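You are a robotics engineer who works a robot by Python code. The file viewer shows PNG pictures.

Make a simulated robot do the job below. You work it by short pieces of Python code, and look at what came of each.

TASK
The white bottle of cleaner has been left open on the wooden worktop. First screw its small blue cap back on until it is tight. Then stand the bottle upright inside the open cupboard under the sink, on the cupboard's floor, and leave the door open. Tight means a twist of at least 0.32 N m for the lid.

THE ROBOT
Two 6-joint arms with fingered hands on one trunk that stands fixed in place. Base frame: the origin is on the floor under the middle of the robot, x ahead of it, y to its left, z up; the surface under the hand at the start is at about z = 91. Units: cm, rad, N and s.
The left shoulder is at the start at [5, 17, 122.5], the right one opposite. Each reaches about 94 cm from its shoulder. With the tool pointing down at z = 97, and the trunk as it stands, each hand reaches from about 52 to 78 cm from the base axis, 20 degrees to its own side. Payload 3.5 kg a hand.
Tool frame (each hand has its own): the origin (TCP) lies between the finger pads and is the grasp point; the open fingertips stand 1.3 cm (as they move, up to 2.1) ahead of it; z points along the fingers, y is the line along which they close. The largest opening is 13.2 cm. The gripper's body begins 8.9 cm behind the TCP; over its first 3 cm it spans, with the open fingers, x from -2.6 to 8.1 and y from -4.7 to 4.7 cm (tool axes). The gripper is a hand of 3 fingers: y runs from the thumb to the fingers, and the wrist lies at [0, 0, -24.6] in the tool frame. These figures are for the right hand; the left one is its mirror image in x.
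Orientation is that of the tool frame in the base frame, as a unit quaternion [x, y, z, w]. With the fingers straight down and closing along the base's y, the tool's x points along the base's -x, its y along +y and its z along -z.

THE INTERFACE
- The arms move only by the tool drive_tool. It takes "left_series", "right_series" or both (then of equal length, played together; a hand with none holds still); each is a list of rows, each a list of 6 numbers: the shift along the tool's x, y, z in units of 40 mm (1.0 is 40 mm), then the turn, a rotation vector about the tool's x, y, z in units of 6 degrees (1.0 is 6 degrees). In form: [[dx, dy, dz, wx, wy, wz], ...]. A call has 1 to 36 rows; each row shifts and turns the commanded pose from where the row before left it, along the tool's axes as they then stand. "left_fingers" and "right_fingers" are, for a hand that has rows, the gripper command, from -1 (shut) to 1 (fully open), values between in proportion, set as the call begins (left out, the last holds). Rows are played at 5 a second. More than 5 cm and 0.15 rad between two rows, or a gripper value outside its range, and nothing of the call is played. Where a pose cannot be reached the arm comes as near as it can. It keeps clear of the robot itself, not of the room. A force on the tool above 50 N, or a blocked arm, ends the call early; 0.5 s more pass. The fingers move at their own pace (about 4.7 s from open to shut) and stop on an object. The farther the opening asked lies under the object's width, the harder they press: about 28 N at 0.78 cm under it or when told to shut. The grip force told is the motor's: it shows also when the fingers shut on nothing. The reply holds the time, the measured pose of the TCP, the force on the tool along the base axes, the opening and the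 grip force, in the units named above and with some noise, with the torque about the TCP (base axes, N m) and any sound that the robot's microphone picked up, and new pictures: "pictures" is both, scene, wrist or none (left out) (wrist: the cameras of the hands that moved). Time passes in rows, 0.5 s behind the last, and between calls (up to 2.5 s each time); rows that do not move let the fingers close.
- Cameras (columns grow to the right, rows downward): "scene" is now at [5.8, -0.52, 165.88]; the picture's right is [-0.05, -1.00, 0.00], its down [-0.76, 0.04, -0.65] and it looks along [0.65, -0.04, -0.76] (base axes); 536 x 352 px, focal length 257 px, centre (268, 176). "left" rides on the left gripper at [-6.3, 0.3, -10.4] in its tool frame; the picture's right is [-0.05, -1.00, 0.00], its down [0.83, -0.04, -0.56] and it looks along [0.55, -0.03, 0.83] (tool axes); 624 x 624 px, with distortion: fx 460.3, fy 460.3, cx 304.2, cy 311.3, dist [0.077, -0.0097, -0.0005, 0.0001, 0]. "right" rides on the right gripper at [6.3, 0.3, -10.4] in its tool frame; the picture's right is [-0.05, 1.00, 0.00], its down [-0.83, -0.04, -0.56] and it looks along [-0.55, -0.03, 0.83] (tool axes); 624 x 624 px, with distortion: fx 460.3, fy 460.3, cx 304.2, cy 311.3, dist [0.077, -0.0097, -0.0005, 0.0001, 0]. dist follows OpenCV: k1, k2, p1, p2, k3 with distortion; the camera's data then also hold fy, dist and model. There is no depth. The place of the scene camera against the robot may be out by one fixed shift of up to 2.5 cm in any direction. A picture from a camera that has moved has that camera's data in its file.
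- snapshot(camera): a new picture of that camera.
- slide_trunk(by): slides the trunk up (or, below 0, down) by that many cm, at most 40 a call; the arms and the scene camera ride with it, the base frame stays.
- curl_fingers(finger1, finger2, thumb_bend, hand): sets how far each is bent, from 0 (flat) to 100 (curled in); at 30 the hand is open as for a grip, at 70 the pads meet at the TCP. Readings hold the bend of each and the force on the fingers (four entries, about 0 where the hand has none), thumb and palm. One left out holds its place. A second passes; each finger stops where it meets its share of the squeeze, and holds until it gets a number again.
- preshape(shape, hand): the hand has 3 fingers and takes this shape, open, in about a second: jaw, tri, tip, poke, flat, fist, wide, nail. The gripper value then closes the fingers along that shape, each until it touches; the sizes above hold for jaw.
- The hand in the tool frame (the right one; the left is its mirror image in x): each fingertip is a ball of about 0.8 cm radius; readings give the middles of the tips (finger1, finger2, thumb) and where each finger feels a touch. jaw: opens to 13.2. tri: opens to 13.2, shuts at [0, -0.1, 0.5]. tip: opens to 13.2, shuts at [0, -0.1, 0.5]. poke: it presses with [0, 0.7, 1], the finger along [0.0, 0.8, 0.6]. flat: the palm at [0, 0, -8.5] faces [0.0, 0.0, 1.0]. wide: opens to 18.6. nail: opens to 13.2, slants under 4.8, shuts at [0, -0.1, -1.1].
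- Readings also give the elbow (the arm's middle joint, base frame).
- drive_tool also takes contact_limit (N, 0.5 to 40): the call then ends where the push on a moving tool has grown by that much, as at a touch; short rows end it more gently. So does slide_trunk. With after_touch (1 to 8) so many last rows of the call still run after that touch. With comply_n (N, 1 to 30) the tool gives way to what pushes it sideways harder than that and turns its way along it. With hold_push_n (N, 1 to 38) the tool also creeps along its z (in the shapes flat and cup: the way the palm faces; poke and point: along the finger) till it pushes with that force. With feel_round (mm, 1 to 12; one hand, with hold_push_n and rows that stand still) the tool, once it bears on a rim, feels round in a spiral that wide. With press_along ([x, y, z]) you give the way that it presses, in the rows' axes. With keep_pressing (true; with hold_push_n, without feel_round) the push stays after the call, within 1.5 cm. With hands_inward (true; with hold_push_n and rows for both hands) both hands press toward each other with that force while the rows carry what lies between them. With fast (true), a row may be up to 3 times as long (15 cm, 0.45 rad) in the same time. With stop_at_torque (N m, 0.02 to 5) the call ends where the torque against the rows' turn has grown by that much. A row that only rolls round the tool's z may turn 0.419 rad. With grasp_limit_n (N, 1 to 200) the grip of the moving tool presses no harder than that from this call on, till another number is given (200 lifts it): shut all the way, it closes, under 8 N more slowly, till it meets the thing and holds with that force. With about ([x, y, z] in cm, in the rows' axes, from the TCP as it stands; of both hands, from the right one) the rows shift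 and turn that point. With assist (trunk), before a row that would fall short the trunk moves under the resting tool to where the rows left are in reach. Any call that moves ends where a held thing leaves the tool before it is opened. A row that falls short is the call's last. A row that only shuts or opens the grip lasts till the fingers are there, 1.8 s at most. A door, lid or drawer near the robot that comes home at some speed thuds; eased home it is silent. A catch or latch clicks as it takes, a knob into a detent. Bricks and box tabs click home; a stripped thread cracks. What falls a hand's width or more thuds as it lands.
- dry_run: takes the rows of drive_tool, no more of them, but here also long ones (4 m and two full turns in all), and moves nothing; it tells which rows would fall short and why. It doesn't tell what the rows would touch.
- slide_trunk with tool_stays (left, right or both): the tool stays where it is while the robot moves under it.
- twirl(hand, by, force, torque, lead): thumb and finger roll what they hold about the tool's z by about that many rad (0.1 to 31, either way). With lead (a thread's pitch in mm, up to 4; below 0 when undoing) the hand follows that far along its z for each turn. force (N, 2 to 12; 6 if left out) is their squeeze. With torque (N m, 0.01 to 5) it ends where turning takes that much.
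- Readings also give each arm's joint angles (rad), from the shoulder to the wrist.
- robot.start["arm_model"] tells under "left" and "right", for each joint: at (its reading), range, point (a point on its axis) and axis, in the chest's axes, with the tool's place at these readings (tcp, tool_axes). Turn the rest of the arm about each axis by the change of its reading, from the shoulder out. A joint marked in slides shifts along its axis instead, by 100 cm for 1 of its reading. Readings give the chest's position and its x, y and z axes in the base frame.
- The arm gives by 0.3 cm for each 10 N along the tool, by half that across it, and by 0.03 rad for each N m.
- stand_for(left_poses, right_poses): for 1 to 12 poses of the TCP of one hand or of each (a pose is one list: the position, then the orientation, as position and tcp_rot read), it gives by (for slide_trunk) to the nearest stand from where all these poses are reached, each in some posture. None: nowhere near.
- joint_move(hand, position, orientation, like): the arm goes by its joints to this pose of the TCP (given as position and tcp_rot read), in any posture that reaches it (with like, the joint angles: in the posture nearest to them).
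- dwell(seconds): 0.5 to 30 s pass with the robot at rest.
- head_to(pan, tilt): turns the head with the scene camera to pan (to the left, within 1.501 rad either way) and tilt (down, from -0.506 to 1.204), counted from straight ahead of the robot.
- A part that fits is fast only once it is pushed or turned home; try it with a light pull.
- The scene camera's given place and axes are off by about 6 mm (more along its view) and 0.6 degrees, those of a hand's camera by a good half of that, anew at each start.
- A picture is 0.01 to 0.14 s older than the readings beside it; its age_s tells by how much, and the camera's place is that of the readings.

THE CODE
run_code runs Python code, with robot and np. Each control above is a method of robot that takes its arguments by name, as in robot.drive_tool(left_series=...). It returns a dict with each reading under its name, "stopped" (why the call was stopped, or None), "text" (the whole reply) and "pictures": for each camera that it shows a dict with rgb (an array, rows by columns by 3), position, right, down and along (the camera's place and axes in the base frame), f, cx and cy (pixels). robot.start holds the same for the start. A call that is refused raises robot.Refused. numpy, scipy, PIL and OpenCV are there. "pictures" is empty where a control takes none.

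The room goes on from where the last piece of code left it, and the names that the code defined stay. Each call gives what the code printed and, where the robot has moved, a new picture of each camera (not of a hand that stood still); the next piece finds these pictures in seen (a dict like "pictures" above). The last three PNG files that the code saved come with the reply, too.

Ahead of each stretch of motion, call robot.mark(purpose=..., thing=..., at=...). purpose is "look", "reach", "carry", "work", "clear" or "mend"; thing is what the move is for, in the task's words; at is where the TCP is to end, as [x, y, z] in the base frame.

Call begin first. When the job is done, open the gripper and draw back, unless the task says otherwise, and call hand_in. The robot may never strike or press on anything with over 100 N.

Request:
begin()

```text
The code runs in /workdir/runs/start0.
t: 0.0
left_position: [60.48, 28.74, 117.39]
left_tcp_rot: [0.0, 1.0, 0.0, 0.0]
left_force: [0.3, 0.3, 0.0]
left_torque: [0.0, -0.04, -0.01]
left_grip_width: 13.21
left_grip_force: 0.0
left_shape: jaw
left_bend: [30.0, 30.0, 30.0]
left_finger forces: [0.0, 0.1, 0.1, 0.1, 0.1, 0.1]
left_fingertips: [[-1.14, 7.45, 0.48], [1.18, 7.36, 0.53], [0.02, -7.48, 0.46]]
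left_joint angles: [0.208, 1.906, 0.0, 0.18, 0.0, -1.906, 1.363]
left_elbow: [51.56, 26.99, 138.86]
right_position: [61.57, -26.68, 124.46]
right_tcp_rot: [0.0, 1.0, 0.0, 0.0]
right_force: [-0.2, -0.2, -0.9]
right_torque: [0.0, -0.03, -0.01]
right_grip_width: 13.18
right_grip_force: 0.1
right_shape: jaw
right_bend: [30.0, 30.0, 30.0]
right_finger forces: [0.0, 0.1, 0.0, 0.0, 0.0, 0.0]
right_fingertips: [[1.15, 7.4, 0.49], [-1.14, 7.37, 0.52], [-0.01, -7.51, 0.39]]
right_joint angles: [0.169, 2.007, 0.0, 0.211, 0.0, -2.007, -1.74]
right_elbow: [52.46, -25.04, 145.4]
trunk travel left (down, up): [-71.0, 0.0]
chest position: [0.03, 0.07, 122.42]
chest axes: [[1.0, 0.0, -0.0003], [0.0, 1.0, 0.0], [0.0003, 0.0, 1.0]]
head pan, tilt: [-0.054, 0.862]
at 0 s; pictures: scene, right, left
```

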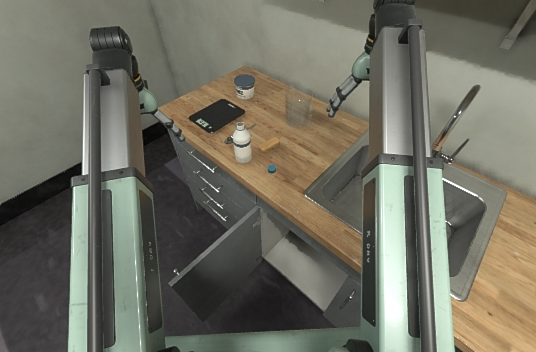

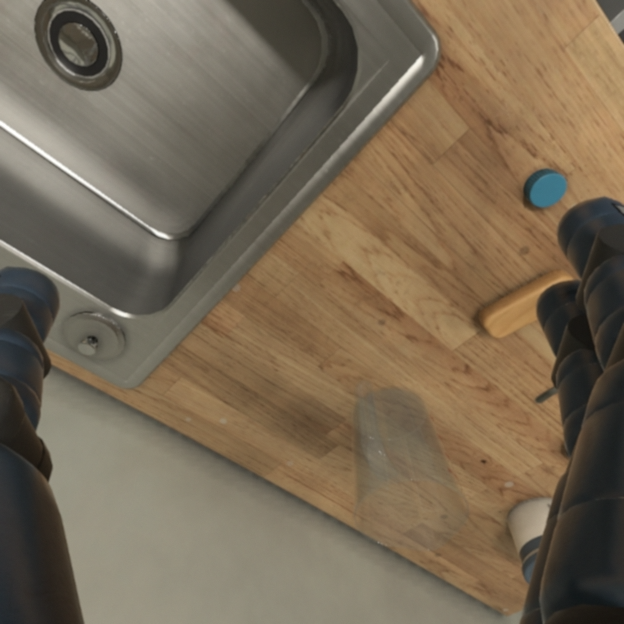

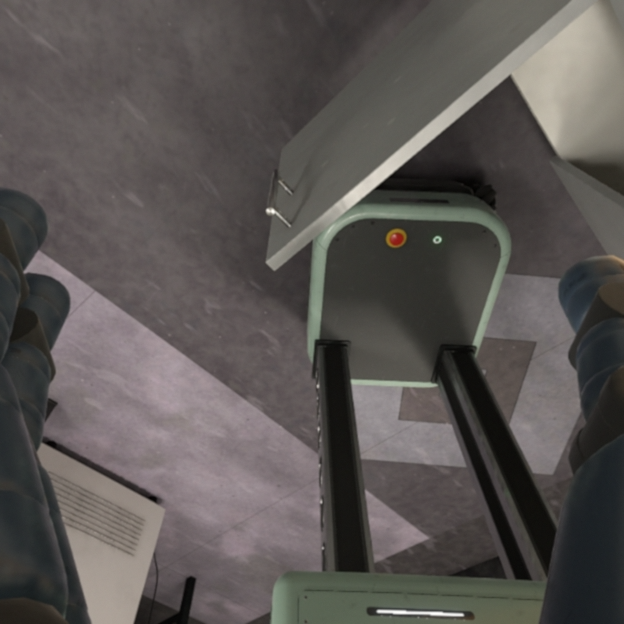

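```python
import json, cv2
from PIL import Image
s=robot.start
for k,v in s.items():
    if k not in('pictures','text'): print(k,v)
for c,p in s['pictures'].items():
    print(c,{k:v for k,v in p.items() if k!='rgb'})
im=s['pictures']['scene']['rgb']
Image.fromarray(im).resize((536*3,352*3),Image.LANCZOS).save('a.png')
Image.fromarray(im[60:200,170:340]).resize((170*7,140*7),Image.LANCZOS).save('b.png')
print([m for m in dir(robot) if not m.startswith('_')])
```

```text
stopped None
t 0.0
left_position [60.48, 28.74, 117.39]
left_tcp_rot [0.0, 1.0, 0.0, 0.0]
left_force [0.3, 0.3, 0.0]
left_torque [0.0, -0.04, -0.01]
left_grip_width 13.21
left_grip_force 0.0
left_shape jaw
left_bend [30.0, 30.0, 30.0]
left_finger forces [0.0, 0.1, 0.1, 0.1, 0.1, 0.1]
left_fingertips [[-1.14, 7.45, 0.48], [1.18, 7.36, 0.53], [0.02, -7.48, 0.46]]
left_joint angles [0.208, 1.906, 0.0, 0.18, 0.0, -1.906, 1.363]
left_elbow [51.56, 26.99, 138.86]
right_position [61.57, -26.68, 124.46]
right_tcp_rot [0.0, 1.0, 0.0, 0.0]
right_force [-0.2, -0.2, -0.9]
right_torque [0.0, -0.03, -0.01]
right_grip_width 13.18
right_grip_force 0.1
right_shape jaw
right_bend [30.0, 30.0, 30.0]
right_finger forces [0.0, 0.1, 0.0, 0.0, 0.0, 0.0]
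right_fingertips [[1.15, 7.4, 0.49], [-1.14, 7.37, 0.52], [-0.01, -7.51, 0.39]]
right_joint angles [0.169, 2.007, 0.0, 0.211, 0.0, -2.007, -1.74]
right_elbow [52.46, -25.04, 145.4]
trunk travel left (down, up) [-71.0, 0.0]
chest position [0.03, 0.07, 122.42]
chest axes [[1.0, 0.0, -0.0003], [0.0, 1.0, 0.0], [0.0003, 0.0, 1.0]]
head pan, tilt [-0.054, 0.862]
arm_model {'left': {'at': [0.20804, 1.90607, 0.00017, 0.18064, 0.0, -1.90607, 1.36275], 'range': [[-1.8675, 1.8675], [0.66323, 2.40855], [0.0, 0.0], [0.0, 0.27925], [-2.86234, 2.86234], [-2.00713, 2.00713], [-3.00197, 3.00197]], 'point': [[4.97, 17.0, -12.93], [4.97, 17.0, 0.07], [32.69, 22.85, 9.95], [51.22, 26.76, 16.55], [51.22, 26.76, 16.55], [60.46, 28.71, 19.85], [60.46, 28.71, 13.35]], 'axis': [[-0.0003, 0.0, 1.0], [0.2065, -0.9784, 0.0], [0.0, 0.0, 0.0], [0.9239, 0.195, 0.3292], [-0.9239, -0.195, -0.3292], [0.2065, -0.9784, 0.0], [-0.0003, -0.0001, 1.0]], 'slides': [False, False, False, True, False, False, False], 'tcp': [60.46, 28.71, -4.79], 'tool_axes': [[-1.0, 0.0, -0.0003], [0.0, 1.0, 0.0001], [0.0003, 0.0001, -1.0]]}, 'right': {'at': [0.16877, 2.00678, 0.0, 0.21153, 0.0, -2.00661, -1.73957], 'range': [[-1.8675, 1.8675], [0.66323, 2.40855], [0.0, 0.0], [0.0, 0.27925], [-2.86234, 2.86234], [-2.00713, 2.00713], [-3.00197, 3.00197]], 'point': [[4.97, -17.0, -12.93], [4.97, -17.0, 0.07], [31.77, -21.57, 12.74], [52.47, -25.1, 22.53], [52.47, -25.1, 22.53], [61.4, -26.62, 26.75], [61.41, -26.62, 20.25]], 'axis': [[0.0003, 0.0, -1.0], [-0.1679, -0.9858, -0.0001], [0.0, 0.0, 0.0], [0.8935, -0.1522, 0.4225], [0.8935, -0.1522, 0.4225], [-0.1679, -0.9858, -0.0001], [0.0004, 0.0, -1.0]], 'slides': [False, False, False, True, False, False, False], 'tcp': [61.41, -26.62, 2.12], 'tool_axes': [[-1.0, 0.0, -0.0004], [0.0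, 1.0, 0.0], [0.0004, 0.0, -1.0]]}}
scene {'position': array([  5.8 ,  -0.52, 165.88]), 'right': array([-0.0537, -0.9986,  0.    ]), 'down': array([-0.7582,  0.0408, -0.6508]), 'along': array([ 0.6499, -0.035 , -0.7592]), 'f': 257.4, 'cx': 268.0, 'cy': 176.0, 'age_s': 0.05}
right {'position': array([ 55.23, -26.27, 134.87]), 'right': array([ 5.110e-02,  9.987e-01, -4.000e-04]), 'down': array([ 0.8308, -0.0424,  0.555 ]), 'along': array([ 0.5543, -0.0287, -0.8318]), 'f': 460.3, 'cx': 304.2, 'cy': 311.3, 'fy': 460.3, 'dist': array([ 0.077 , -0.0097, -0.0005,  0.0001,  0.    ]), 'model': 'radial', 'age_s': 0.036}
left {'position': array([ 66.92,  28.88, 127.91]), 'right': array([ 5.230e-02, -9.986e-01, -7.000e-04]), 'down': array([-0.8298, -0.0439,  0.5564]), 'along': array([-0.5556, -0.0285, -0.8309]), 'f': 460.3, 'cx': 304.2, 'cy': 311.3, 'fy': 460.3, 'dist': array([ 0.077 , -0.0097, -0.0005,  0.0001,  0.    ]), 'model': 'radial', 'age_s': 0.044}
['Refused', 'start']
at 0 s; pictures: a.png, b.png
```

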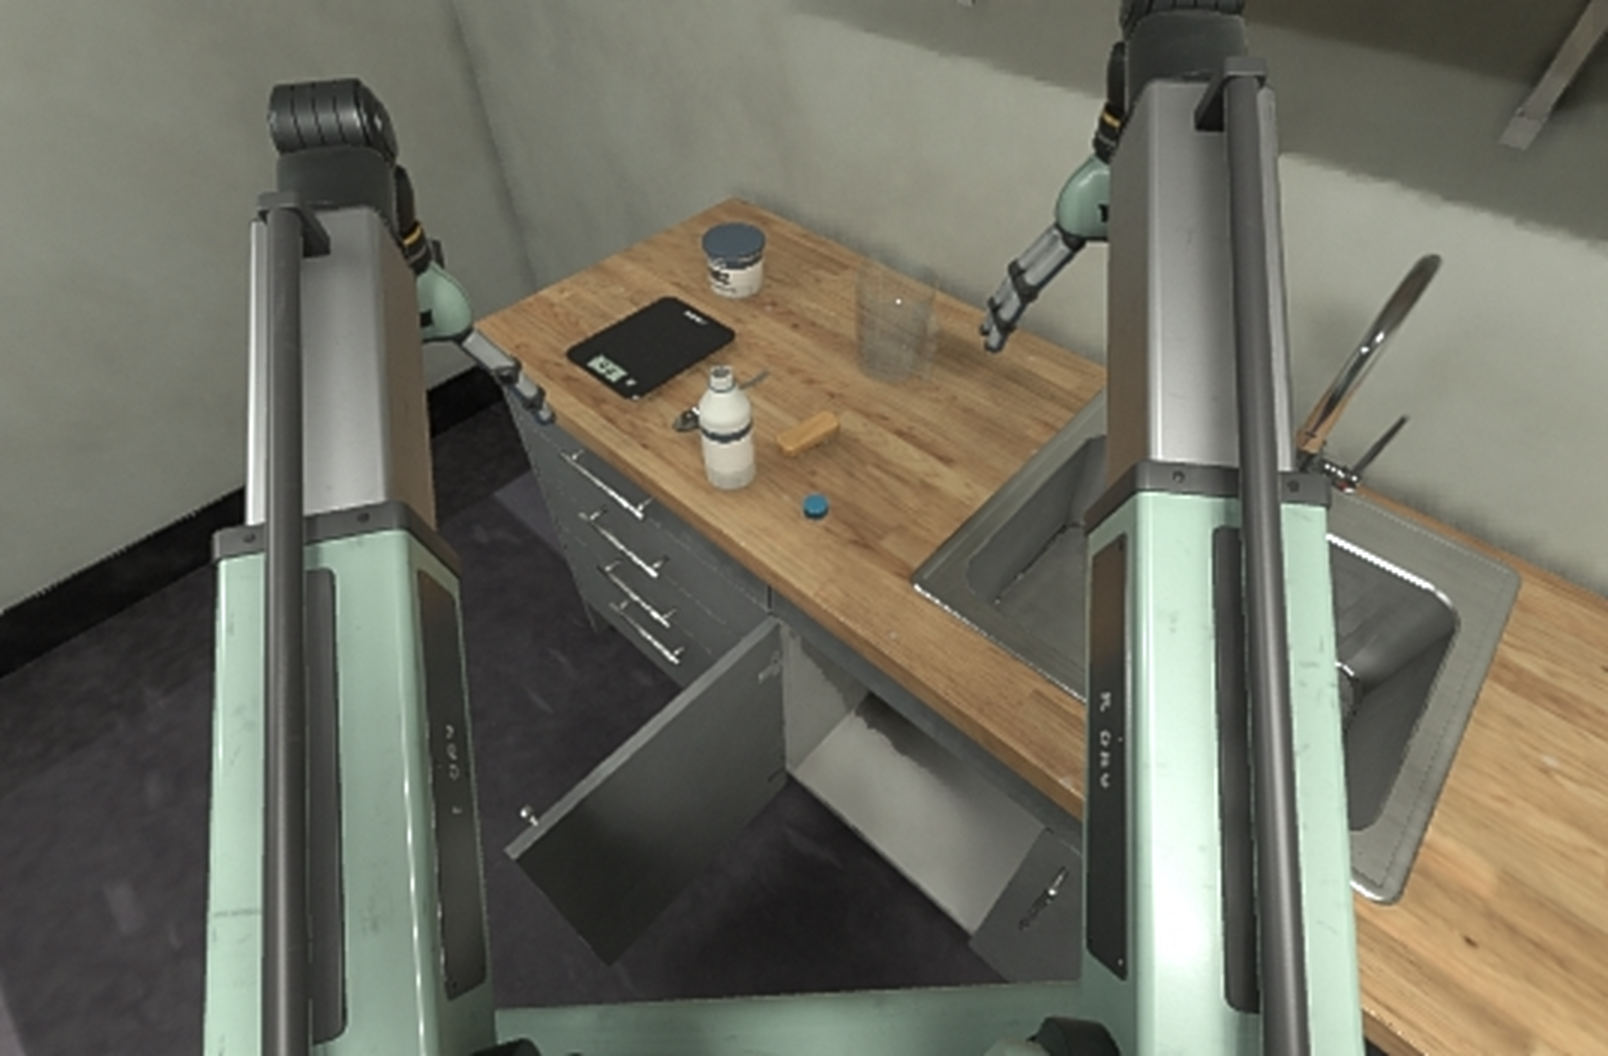

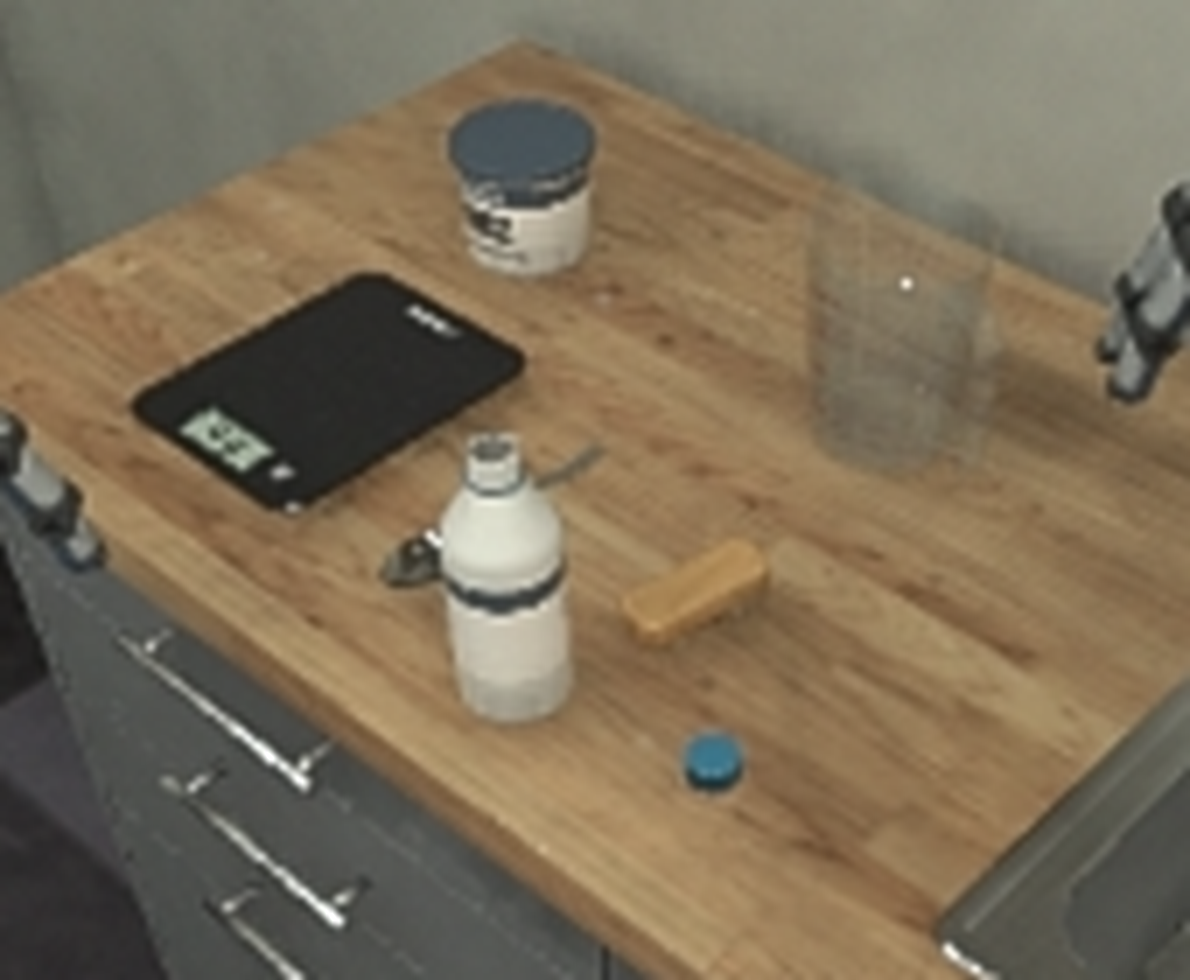

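```python
from scipy.spatial.transform import Rotation as R
np.set_printoptions(precision=2,suppress=True,linewidth=150)
def ray(p,u,v):
    if 'dist' in p and p['dist'] is not None:
        K=np.array([[p['f'],0,p['cx']],[0,p.get('fy',p['f']),p['cy']],[0,0,1.]])
        x,y=cv2.undistortPoints(np.array([[[u,v]]],float),K,np.array(p['dist'],float))[0,0]
    else:
        x,y=(u-p['cx'])/p['f'],(v-p['cy'])/p['f']
    d=np.array(p['right'])*x+np.array(p['down'])*y+np.array(p['along'])
    return np.array(p['position'],float),d/np.linalg.norm(d)
def onz(p,u,v,z):
    o,d=ray(p,u,v); return o+d*(z-o[2])/d[2]
def proj(p,X):
    X=np.atleast_2d(X)-np.array(p['position'])
    c=np.stack([X@p['right'],X@p['down'],X@p['along']],1)
    K=np.array([[p['f'],0,p['cx']],[0,p.get('fy',p['f']),p['cy']],[0,0,1.]])
    d=np.array(p['dist'],float) if 'dist' in p else np.zeros(5)
    return cv2.projectPoints(c.astype(float),np.zeros(3),np.zeros(3),K,d)[0][:,0]
def tri(*rs):
    A=np.zeros((3,3));b=np.zeros(3)
    for o,d in rs:
        M=np.eye(3)-np.outer(d,d);A+=M;b+=M@o
    X=np.linalg.solve(A,b)
    return X,[round(float(np.linalg.norm(np.cross(X-o,d))),2) for o,d in rs]
def crop(p,x0,y0,x1,y1,k,name,grid=10,gain=1):
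    im=p['rgb'] if isinstance(p,dict) else p
    c=np.array(Image.fromarray(np.clip(im[y0:y1,x0:x1].astype(float)*gain,0,255).astype(np.uint8)).resize(((x1-x0)*k,(y1-y0)*k),Image.BICUBIC))
    if grid:
        for x in range((x0//grid+1)*grid,x1,grid):
            X=int((x-x0+.5)*k);cv2.line(c,(X,0),(X,8),(255,255,0),1);cv2.putText(c,str(x),(X-12,20),0,.4,(255,255,0),1)
            for y in range((y0//grid+1)*grid,y1,grid):
                cv2.circle(c,(X,int((y-y0+.5)*k)),1,(255,0,0),-1)
        for y in range((y0//grid+1)*grid,y1,grid):
            Y=int((y-y0+.5)*k);cv2.line(c,(0,Y),(8,Y),(255,255,0),1);cv2.putText(c,str(y),(10,Y+4),0,.4,(255,255,0),1)
    Image.fromarray(c).save(name)
S0,R0,L0=[s['pictures'][c] for c in('scene','right','left')]
print('cap',tri(ray(S0,271.4,167.8),ray(R0,548,189)))
print('sink corner',tri(ray(S0,304,193),ray(R0,441,48)))
print('far corner',tri(ray(S0,244,65),ray(R0,510,615)))
for n,uv in dict(edge1=(158,108),edge2=(257,186),edge3=(360,263),botfront=(243,162.5),far=(244,65)).items(): print(n,onz(S0,*uv,91))
print('door corner',tri(ray(S0,168.5,283),ray(L0,266,262)),tri(ray(S0,171,286),ray(L0,274,270)))
print('floor corner right',tri(ray(S0,324,311),ray(L0,556,157)))
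crop(S0,220,110,290,180,14,'a.png')
crop(S0,160,180,380,340,6,'b.png',gain=1.5)
crop(L0,400,0,624,280,4,'c.png',grid=20,gain=1.3)
```

```text
cap (array([70.56, -5.45, 94.54]), [0.27, 0.27])
sink corner (array([ 59.13, -16.02,  93.64]), [0.02, 0.02])
far corner (array([150.22,   5.6 ,  94.49]), [0.91, 0.91])
edge1 [117.13  48.06  91.  ]
edge2 [65.24  0.36 91.  ]
edge3 [ 34.43 -29.44  91.  ]
botfront [77.56  5.66 91.  ]
far [159.44   5.82  91.  ]
door corner (array([37.86, 32.58, 73.06]), [0.07, 0.07]) (array([36.76, 31.48, 73.15]), [0.07, 0.07])
floor corner right (array([ 38.48, -31.81,  15.64]), [0.26, 0.26])
at 0 s; pictures: a.png, b.png, c.png
```

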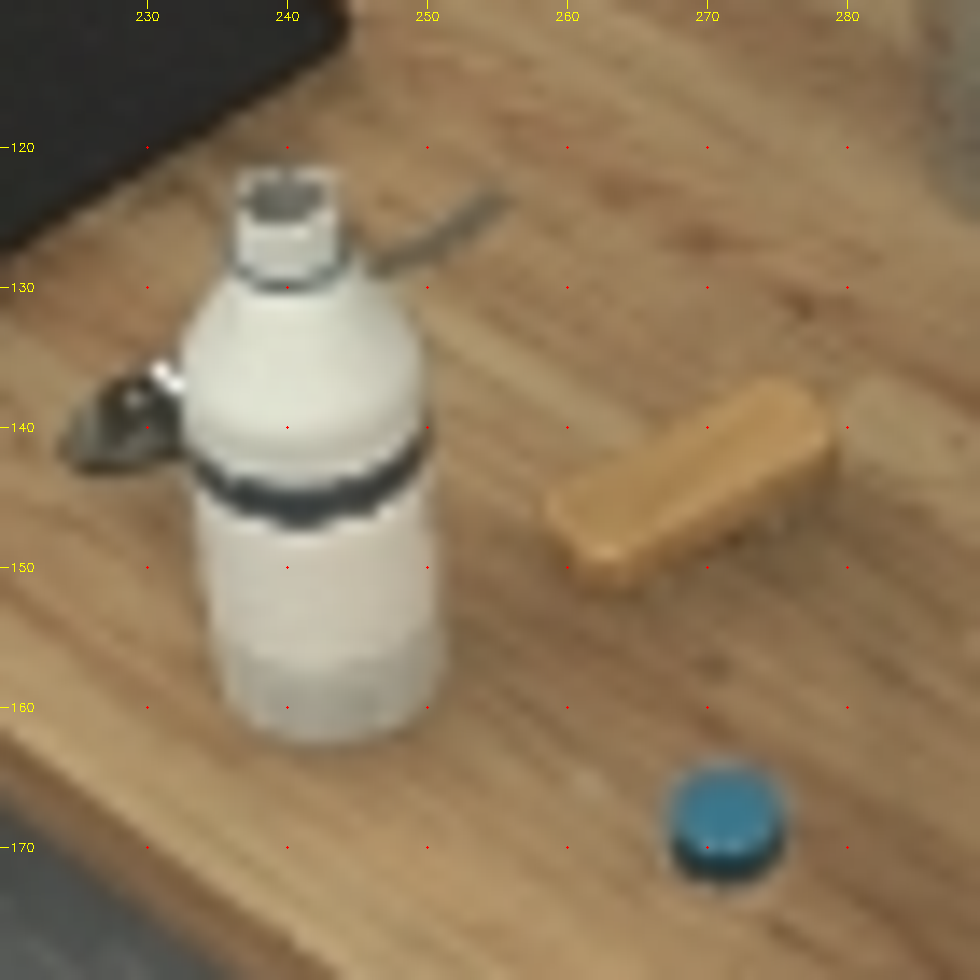

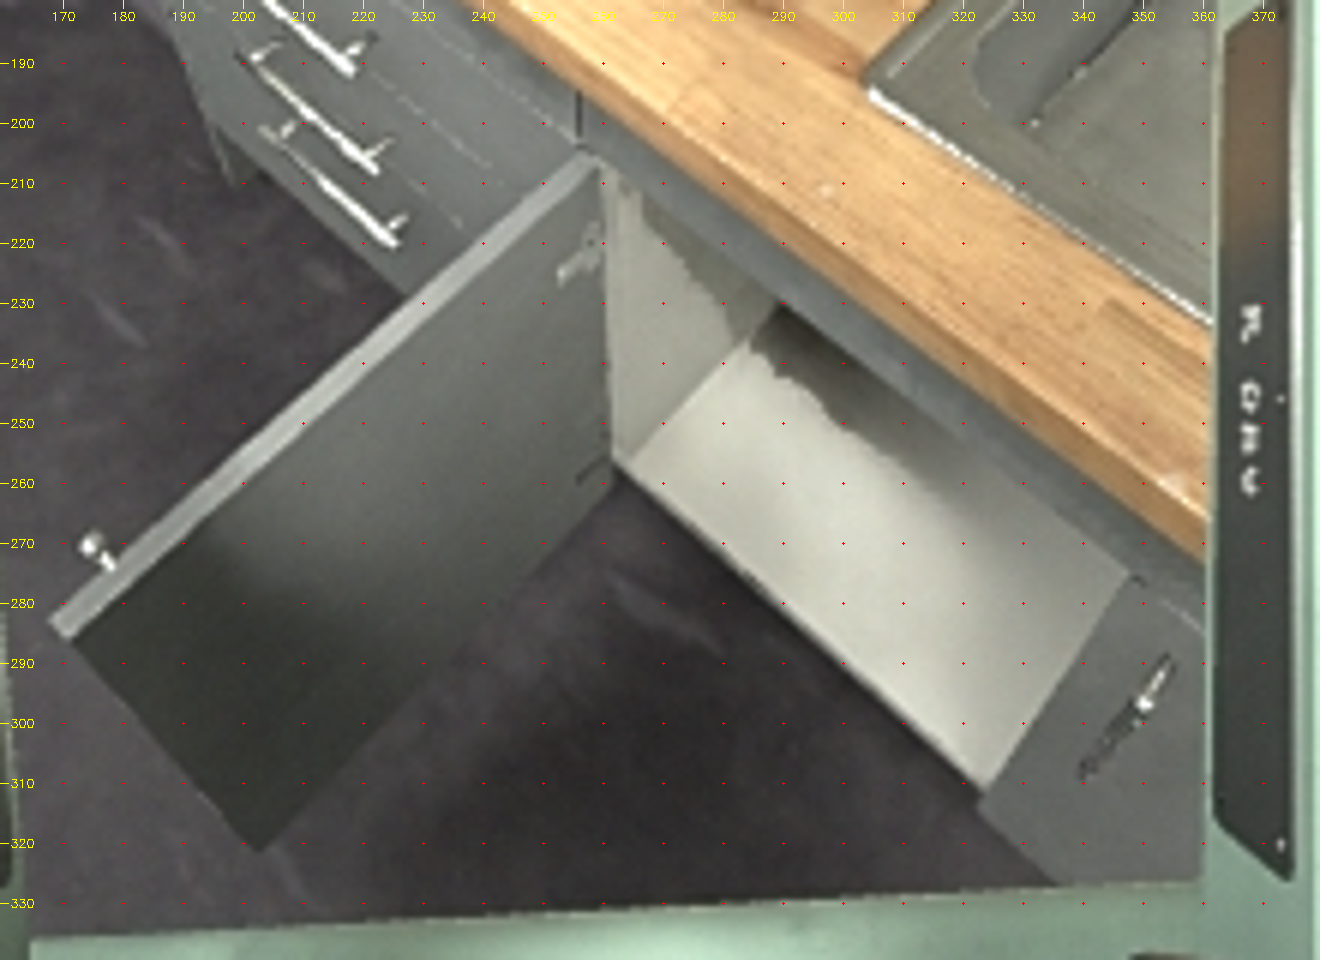

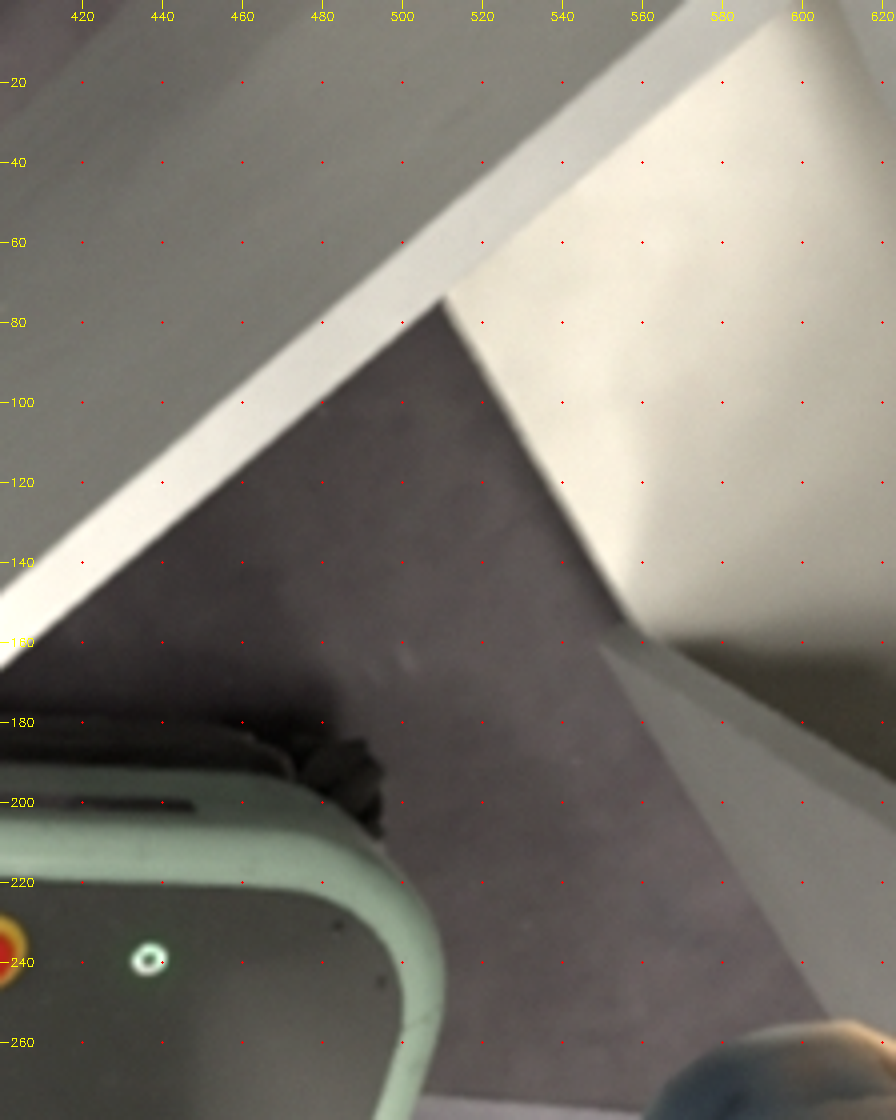

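```python
def tips(r,h):
    return np.array(r[h+'_position'])+R.from_quat(r[h+'_tcp_rot']).apply(np.array(r[h+'_fingertips']))
print(proj(S0,tips(s,'left')),proj(S0,tips(s,'right')))
print(proj(R0,tips(s,'right')),proj(L0,tips(s,'left')))
def avg(cam,n=6):
    ps=[robot.snapshot(camera=cam)['pictures'][cam] for i in range(n)]
    p=dict(ps[-1]);p['rgb']=np.mean([q['rgb'].astype(float) for q in ps],0).round().astype(np.uint8)
    for k in('position','right','down','along'): p[k]=np.mean([q[k] for q in ps],0)
    return p
S0=avg('scene');R0=avg('right');L0=avg('left')
crop(S0,160,115,200,155,20,'a.png',grid=5)
crop(S0,315,85,355,125,20,'b.png',grid=5)
crop(R0,510,155,580,225,12,'c.png',grid=10)
print(S0['position'],R0['position'],L0['position'])
```

```text
[[126.56 144.06]
 [124.41 149.91]
 [179.66 144.87]] [[327.83 119.56]
 [326.19 114.43]
 [381.97 114.76]]
[[597.04 229.06]
 [569.36 305.92]
 [ 22.97 297.02]] [[  1.53 229.49]
 [ 32.91 306.15]
 [569.48 296.13]]
[  5.8   -0.52 165.88] [ 55.23 -26.27 134.87] [ 66.92  28.88 127.91]
at 0 s; pictures: a.png, b.png, c.png
```

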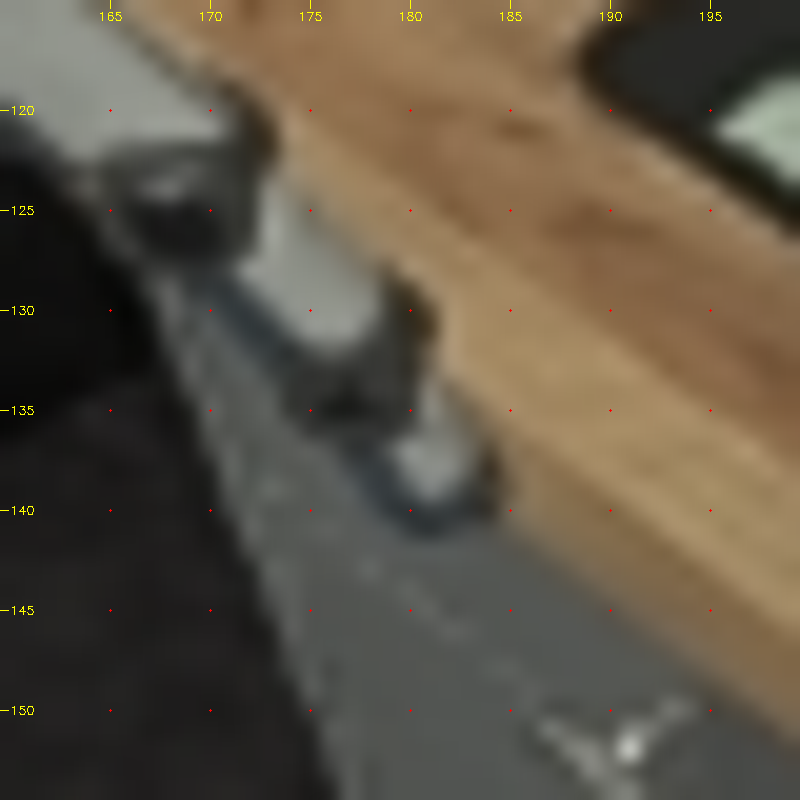

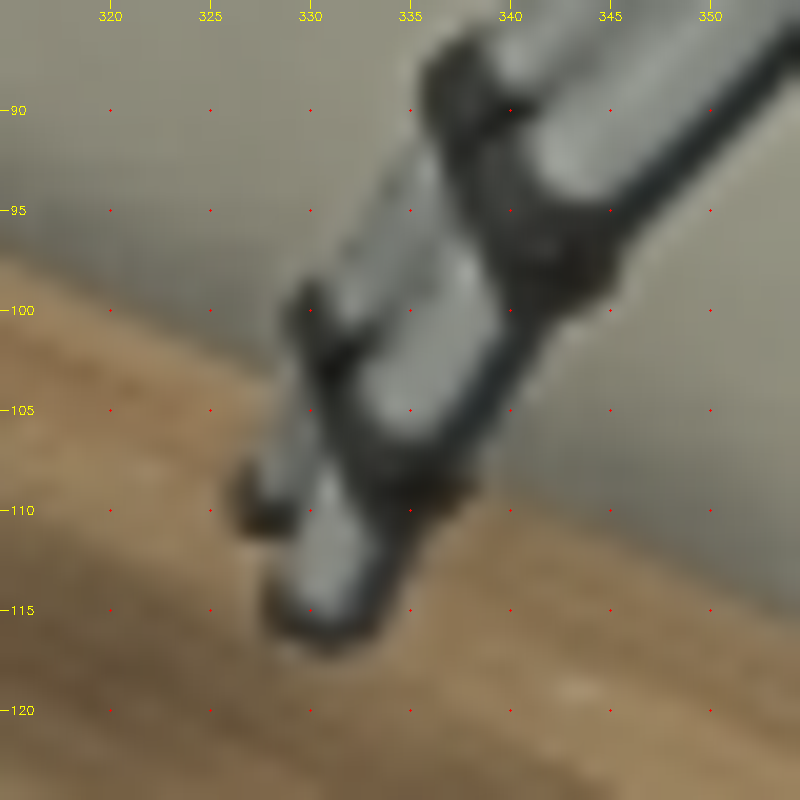

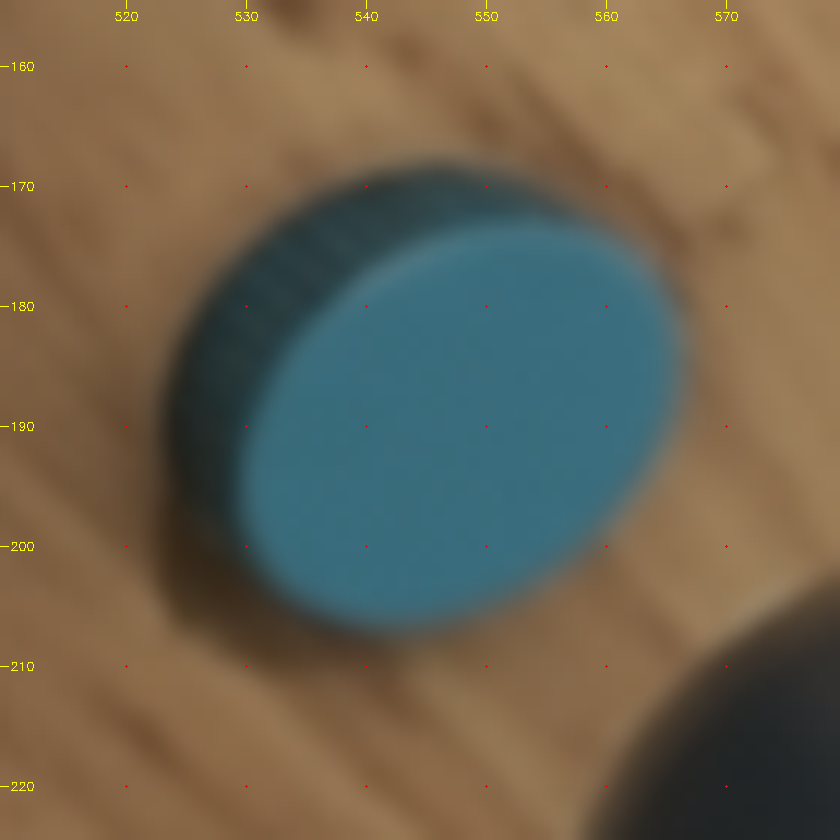

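```python
from scipy.optimize import least_squares
def corr(p,x):
    q=dict(p);M=np.stack([p['right'],p['down'],p['along']],1)@R.from_rotvec(x[3:6]).as_matrix()
    q['position']=np.array(p['position'])+x[:3];q['right'],q['down'],q['along']=M.T
    return q
known=[(tips(s,'left')[2],(181.2,138.3)),(tips(s,'right')[0],(330.8,114.3)),(tips(s,'right')[1],(328.8,108.7))]
pairs=[((271.4,167.4),R0,(548,190)),((168,283),L0,(266,262)),((171,286.3),L0,(274,270)),((322,314),L0,(549,161)),((270.3,157),R0,(524,251)),((275,138.5),R0,(486,322))]
def res(x):
    q=corr(S0,x);r=list(x[:3]/1.3)+list(x[3:6]/0.007)
    for X,uv in known:r+=list((proj(q,X)[0]-uv)/0.6)
    for a,p,b in pairs[:5]:
        o1,d1=ray(q,*a);o2,d2=ray(p,*b);n=np.cross(d1,d2);n/=np.linalg.norm(n)
        X,_=tri((o1,d1),(o2,d2))
        r.append((o1-o2)@n/(0.3+0.006*np.linalg.norm(X-o2)))
    X,_=tri(ray(q,*pairs[4][0]),ray(R0,*pairs[4][2]));r.append((X[2]-91)/1.0)
    return r
f=least_squares(res,np.zeros(6));XS=f.x;print(XS[:3],np.degrees(XS[3:]),f.fun)
Sc=corr(S0,XS)
for a,p,b in pairs:print(tri(ray(Sc,*a),ray(p,*b)))
for n,uv in dict(edge1=(158,108),edge2=(257,186),edge3=(360,263),botfront=(243,162.5),far=(244,65),sink=(304,193),spoon=(225,142),block=(262,152)).items(): print(n,onz(Sc,*uv,91))
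print('cap',onz(Sc,271.4,167.4,92.5),onz(R0,548,190,92.5))
for z in(105,106,107,108,109):print('mouth',onz(Sc,239.8,123.8,z))
print('base',onz(Sc,242.8,157,91))
for n,(uv,z) in dict(hinge=((259,207),72),fl=((263,257),14),fr=((323,311),14),topr=((348,275),72),doorbot=((202,321),12)).items():print(n,onz(Sc,*uv,z))
print('floor edge L', onz(L0,510,74,14),onz(L0,556,155,14))
```

```text
[-0.76  0.59 -1.37] [ 0.01  0.05 -0.46] [-0.58  0.45 -1.05  0.02  0.12 -1.15 -0.26  0.49 -0.24 -0.51  0.31  0.4  -0.48  0.66  0.45  0.3  -0.28  0.09]
(array([71.06, -4.75, 92.53]), [0.14, 0.14])
(array([36.95, 32.83, 71.46]), [0.22, 0.22])
(array([35.77, 31.65, 71.43]), [0.15, 0.15])
(array([ 36.87, -31.07,  13.89]), [0.16, 0.16])
(array([78.  , -4.76, 91.09]), [0.09, 0.09])
(array([86.16, -7.44, 92.94]), [0.52, 0.52])
edge1 [113.61  47.74  91.  ]
edge2 [63.37  0.83 91.  ]
edge3 [ 33.36 -28.66  91.  ]
botfront [75.4   6.09 91.  ]
far [155.68   6.7   91.  ]
sink [ 59.46 -15.84  91.  ]
spoon [87.72 13.89 91.  ]
block [81.   -1.57 91.  ]
cap [70.94 -4.83 92.5 ] [71.19 -4.61 92.5 ]
mouth [ 81.74   6.42 105.  ]
mouth [ 80.45   6.31 106.  ]
mouth [ 79.16   6.2  107.  ]
mouth [ 77.87   6.1  108.  ]
mouth [ 76.58   5.99 109.  ]
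base [78.45  6.22 91.  ]
hinge [66.92  0.4  72.  ]
fl [69.39 -0.89 14.  ]
fr [ 38.16 -31.71  14.  ]
topr [ 36.56 -30.57  72.  ]
doorbot [36.83 32.37 12.  ]
floor edge L [ 54.72 -16.22  14.  ] [ 38.39 -32.28  14.  ]
at 0 s; pictures: none, as the robot has not moved
```

```python
from scipy.spatial.transform import Slerp
from scipy.interpolate import CubicSpline, PchipInterpolator
DOWN=R.from_quat([0,1,0,0])
def Rz(a):return R.from_rotvec([0,0,a])
last=s
cmd={h:(np.array(s[h+'_position']),R.from_quat(s[h+'_tcp_rot'])) for h in('left','right')}
def meas(h,r=None):
    r=r or last;return np.array(r[h+'_position']),R.from_quat(r[h+'_tcp_rot'])
def rows(start,poses):
    p,Q=start;out=[]
    for p2,Q2 in poses:
        out.append([float(v) for v in list(Q.inv().apply(p2-p)/4)+list(np.degrees((Q.inv()*Q2).as_rotvec())/6)]);p,Q=p2,Q2
    return out
def ease(n,a=0.25):
    t=(np.arange(n)+.5)/n;v=np.minimum(1,np.minimum(t,1-t)/a);return np.cumsum(v)/v.sum()
def line(start,p,Q=None,n=10,via=None):
    p0,Q0=start;Q=Q0 if Q is None else Q;p=np.array(p,float);w=(Q0.inv()*Q).as_rotvec()
    c=(p0+p)/2 if via is None else np.array(via,float)
    return [((1-u)**2*p0+2*u*(1-u)*c+u*u*p,Q0*R.from_rotvec(w*u)) for u in ease(n)]
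def show(r,hs=('left','right')):
    print('t',r['t'],'stopped',r['stopped'],{k:v for k,v in r.items() if not k.startswith(('left_','right_')) and k not in('t','stopped','text','pictures','chest axes','head pan, tilt')})
    for h in hs:print(h,{k[len(h)+1:]:v for k,v in r.items() if k.startswith(h+'_')})
def go(left=None,right=None,dry=False,**kw):
    global last
    a={h+'_series':rows(cmd[h],P) for h,P in(('left',left),('right',right)) if P}
    if dry:
        print(robot.dry_run(**a)['text']);return
    r=robot.drive_tool(**a,**kw);last=r
    for h,P in(('left',left),('right',right)):
        if P:cmd[h]=P[-1] if not r['stopped'] else meas(h,r)
    show(r,[h[:-7] for h in a]);return r
def fv(w):return 2*w/13.2-1
QR=Rz(np.radians(85))*DOWN
P=line(cmd['right'],[71.1,-4.7,100.5],QR,n=15,via=[70,-7,118])
go(right=P,dry=True)
robot.mark(purpose='reach',thing='small blue cap',at=[71.1,-4.7,93.0])
r=go(right=P,right_fingers=fv(5.6))
```

```text
every row is in reach
right fingertips at the last pose, as now bent (base frame): [[63.5, -5.2, 100.1], [63.7, -2.8, 100.1], [78.5, -5.3, 100.2]]
t 4.2 stopped None {"right joints allow a turn about the tool's z of": [5.76, 0.0], 'trunk travel left (down, up)': [-71.0, 0.0], 'chest position': [0.04, 0.1, 122.42]}
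right {'position': [70.95, -4.85, 100.57], 'tcp_rot': [-0.675, 0.738, -0.001, -0.002], 'force': [-0.1, 0.4, 0.6], 'torque': [-0.03, 0.02, 0.02], 'grip_width': 5.58, 'grip_force': 0.0, 'shape': 'jaw', 'bend': [53.0, 53.0, 53.0], 'finger forces': [0.0, 0.1, 0.0, 0.0, 0.1, 0.0], 'fingertips': [[1.15, 3.62, 0.49], [-1.27, 3.56, 0.49], [0.05, -3.67, 0.39]], 'joint angles': [-0.183, 1.613, 0.0, 0.251, -0.003, -1.616, -2.869], 'elbow': [61.3, -6.81, 124.92]}
at 4 s; pictures: scene, right
```

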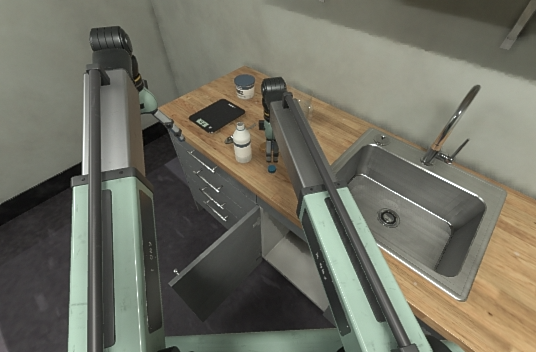

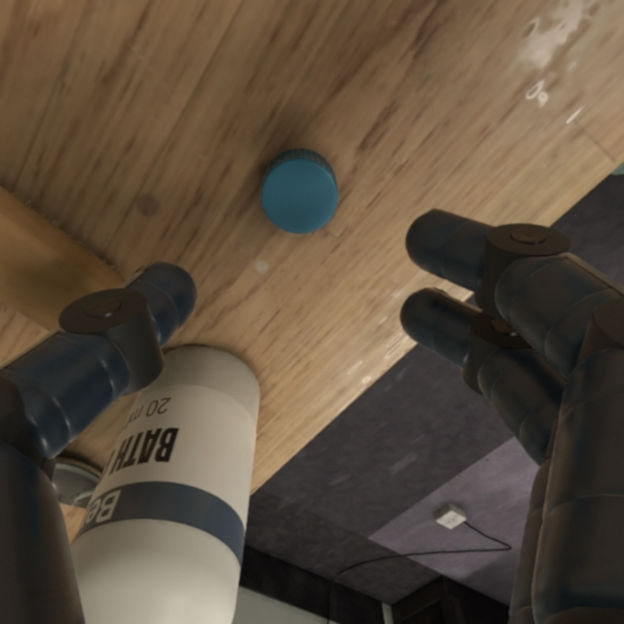

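```python
R1=avg('right');r1=last
print(R1['position'],proj(R1,tips(last,'right')))
print('knot',tri(ray(R1,147,204.5),ray(R0,524,251)))
print('cap',tri(ray(R1,300,196.5),ray(R0,548,190)))
crop(R1,250,140,350,245,9,'a.png')
crop(R1,110,190,480,400,3,'b.png',grid=20,gain=1.6)
crop(R1,40,320,300,624,3,'c.png',grid=20,gain=1.3)
```

```text
[ 70.19 -10.96 110.91] [[448.53 232.97]
 [435.42 312.75]
 [170.07 285.71]]
knot (array([78.37, -4.35, 90.46]), [0.05, 0.05])
cap (array([71.26, -4.45, 92.28]), [0.05, 0.05])
at 4 s; pictures: a.png, b.png, c.png
```

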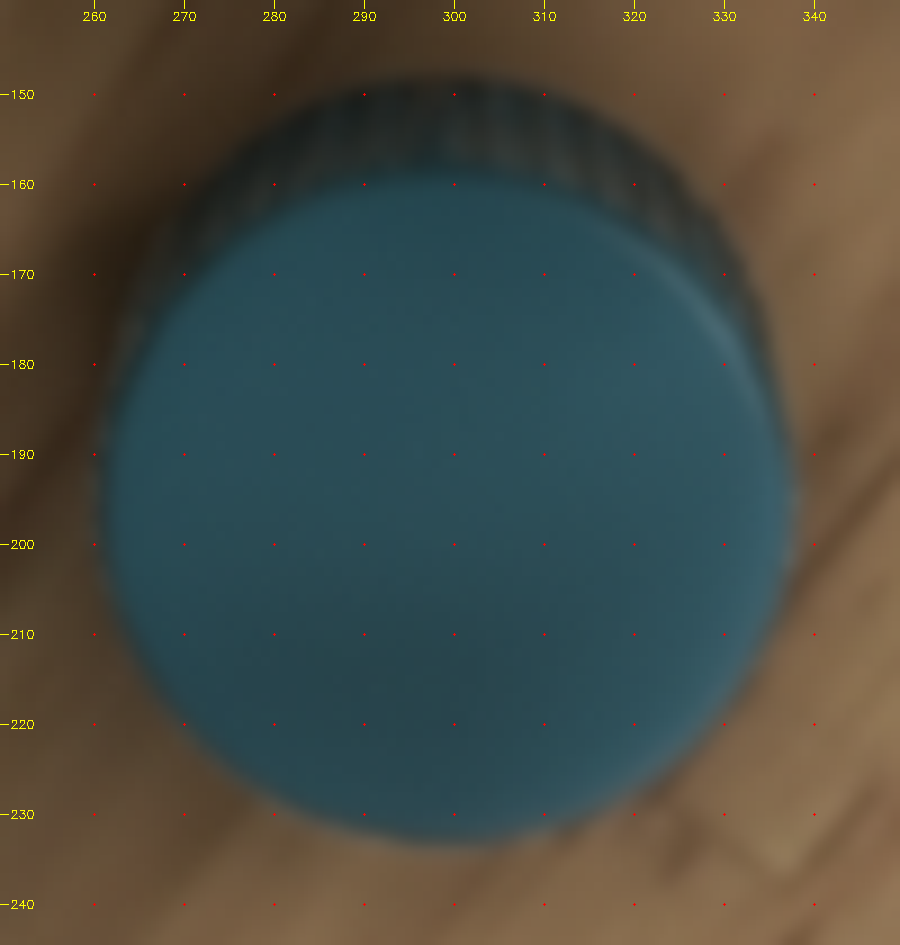

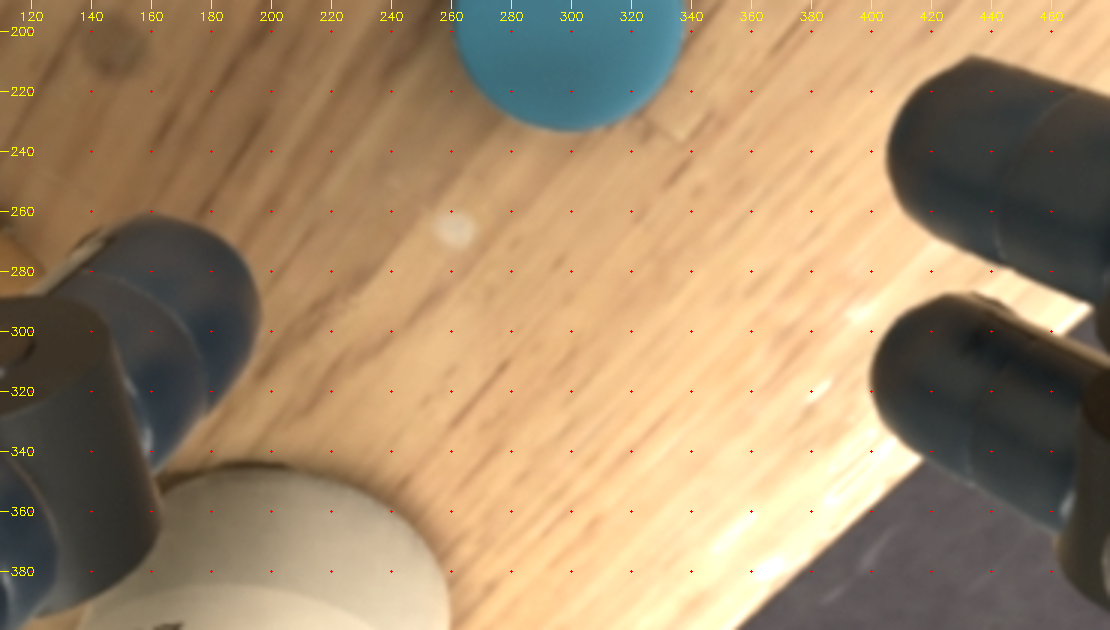

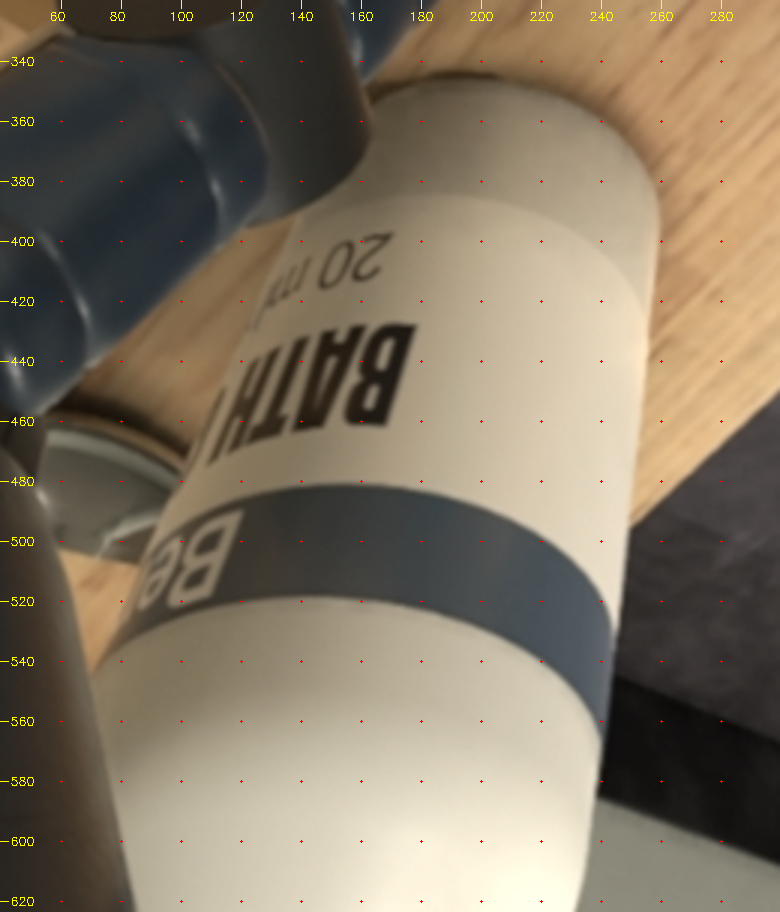

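```python
def rect(p,z,x0,x1,y0,y1,k):
    xs=np.arange(x0,x1,1/k);ys=np.arange(y0,y1,1/k);G=np.stack(np.meshgrid(xs,ys),-1)
    uv=proj(p,np.c_[G.reshape(-1,2),np.full(G.shape[0]*G.shape[1],z)]).reshape(G.shape).astype(np.float32)
    return cv2.remap(p['rgb'],uv[...,0],uv[...,1],cv2.INTER_CUBIC),uv
def planematch(pa,pb,z,box,k=12,w=24,sr=14,th=.75):
    A,ua=rect(pa,z,*box,k);B,ub=rect(pb,z,*box,k)
    def hp(I):
        g=cv2.cvtColor(I,cv2.COLOR_RGB2GRAY).astype(np.float32);return cv2.GaussianBlur(g,(0,0),1.2)-cv2.GaussianBlur(g,(0,0),6)
    a,b=hp(A),hp(B);out=[]
    wood=lambda I:(I[...,0].astype(int)-I[...,2]>25)
    wa,wb=wood(A),wood(B)
    for y in range(w+sr,a.shape[0]-w-sr,w):
        for x in range(w+sr,a.shape[1]-w-sr,w):
            if wa[y-w:y+w,x-w:x+w].mean()<.995 or wb[y-w:y+w,x-w:x+w].mean()<.995:continue
            m=cv2.matchTemplate(b[y-w-sr:y+w+sr+1,x-w-sr:x+w+sr+1],a[y-w:y+w+1,x-w:x+w+1],cv2.TM_CCOEFF_NORMED)
            _,mx,_,(i,j)=cv2.minMaxLoc(m)
            if mx>th and 0<i<2*sr and 0<j<2*sr: out.append((ua[y,x],ub[y+j-sr,x+i-sr],i-sr,j-sr))
    return out,A,B
M,A,B=planematch(R0,R1,90.6,(58,90,-16,4));print(len(M),[m[2:] for m in M])
Image.fromarray(np.vstack([A,B])).resize((768,960)).save('a.png')
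crop(R0,520,185,624,350,6,'b.png',gain=1.6);crop(R0,0,255,80,335,8,'c.png',gain=1.6)
```

```text
14 [(4, 6), (1, 3), (0, 1), (-1, 0), (-1, 2), (-1, 2), (-2, 0), (0, 1), (0, 1), (-2, 1), (-1, 2), (0, 2), (0, 1), (-1, 0)]
at 4 s; pictures: a.png, b.png, c.png
```

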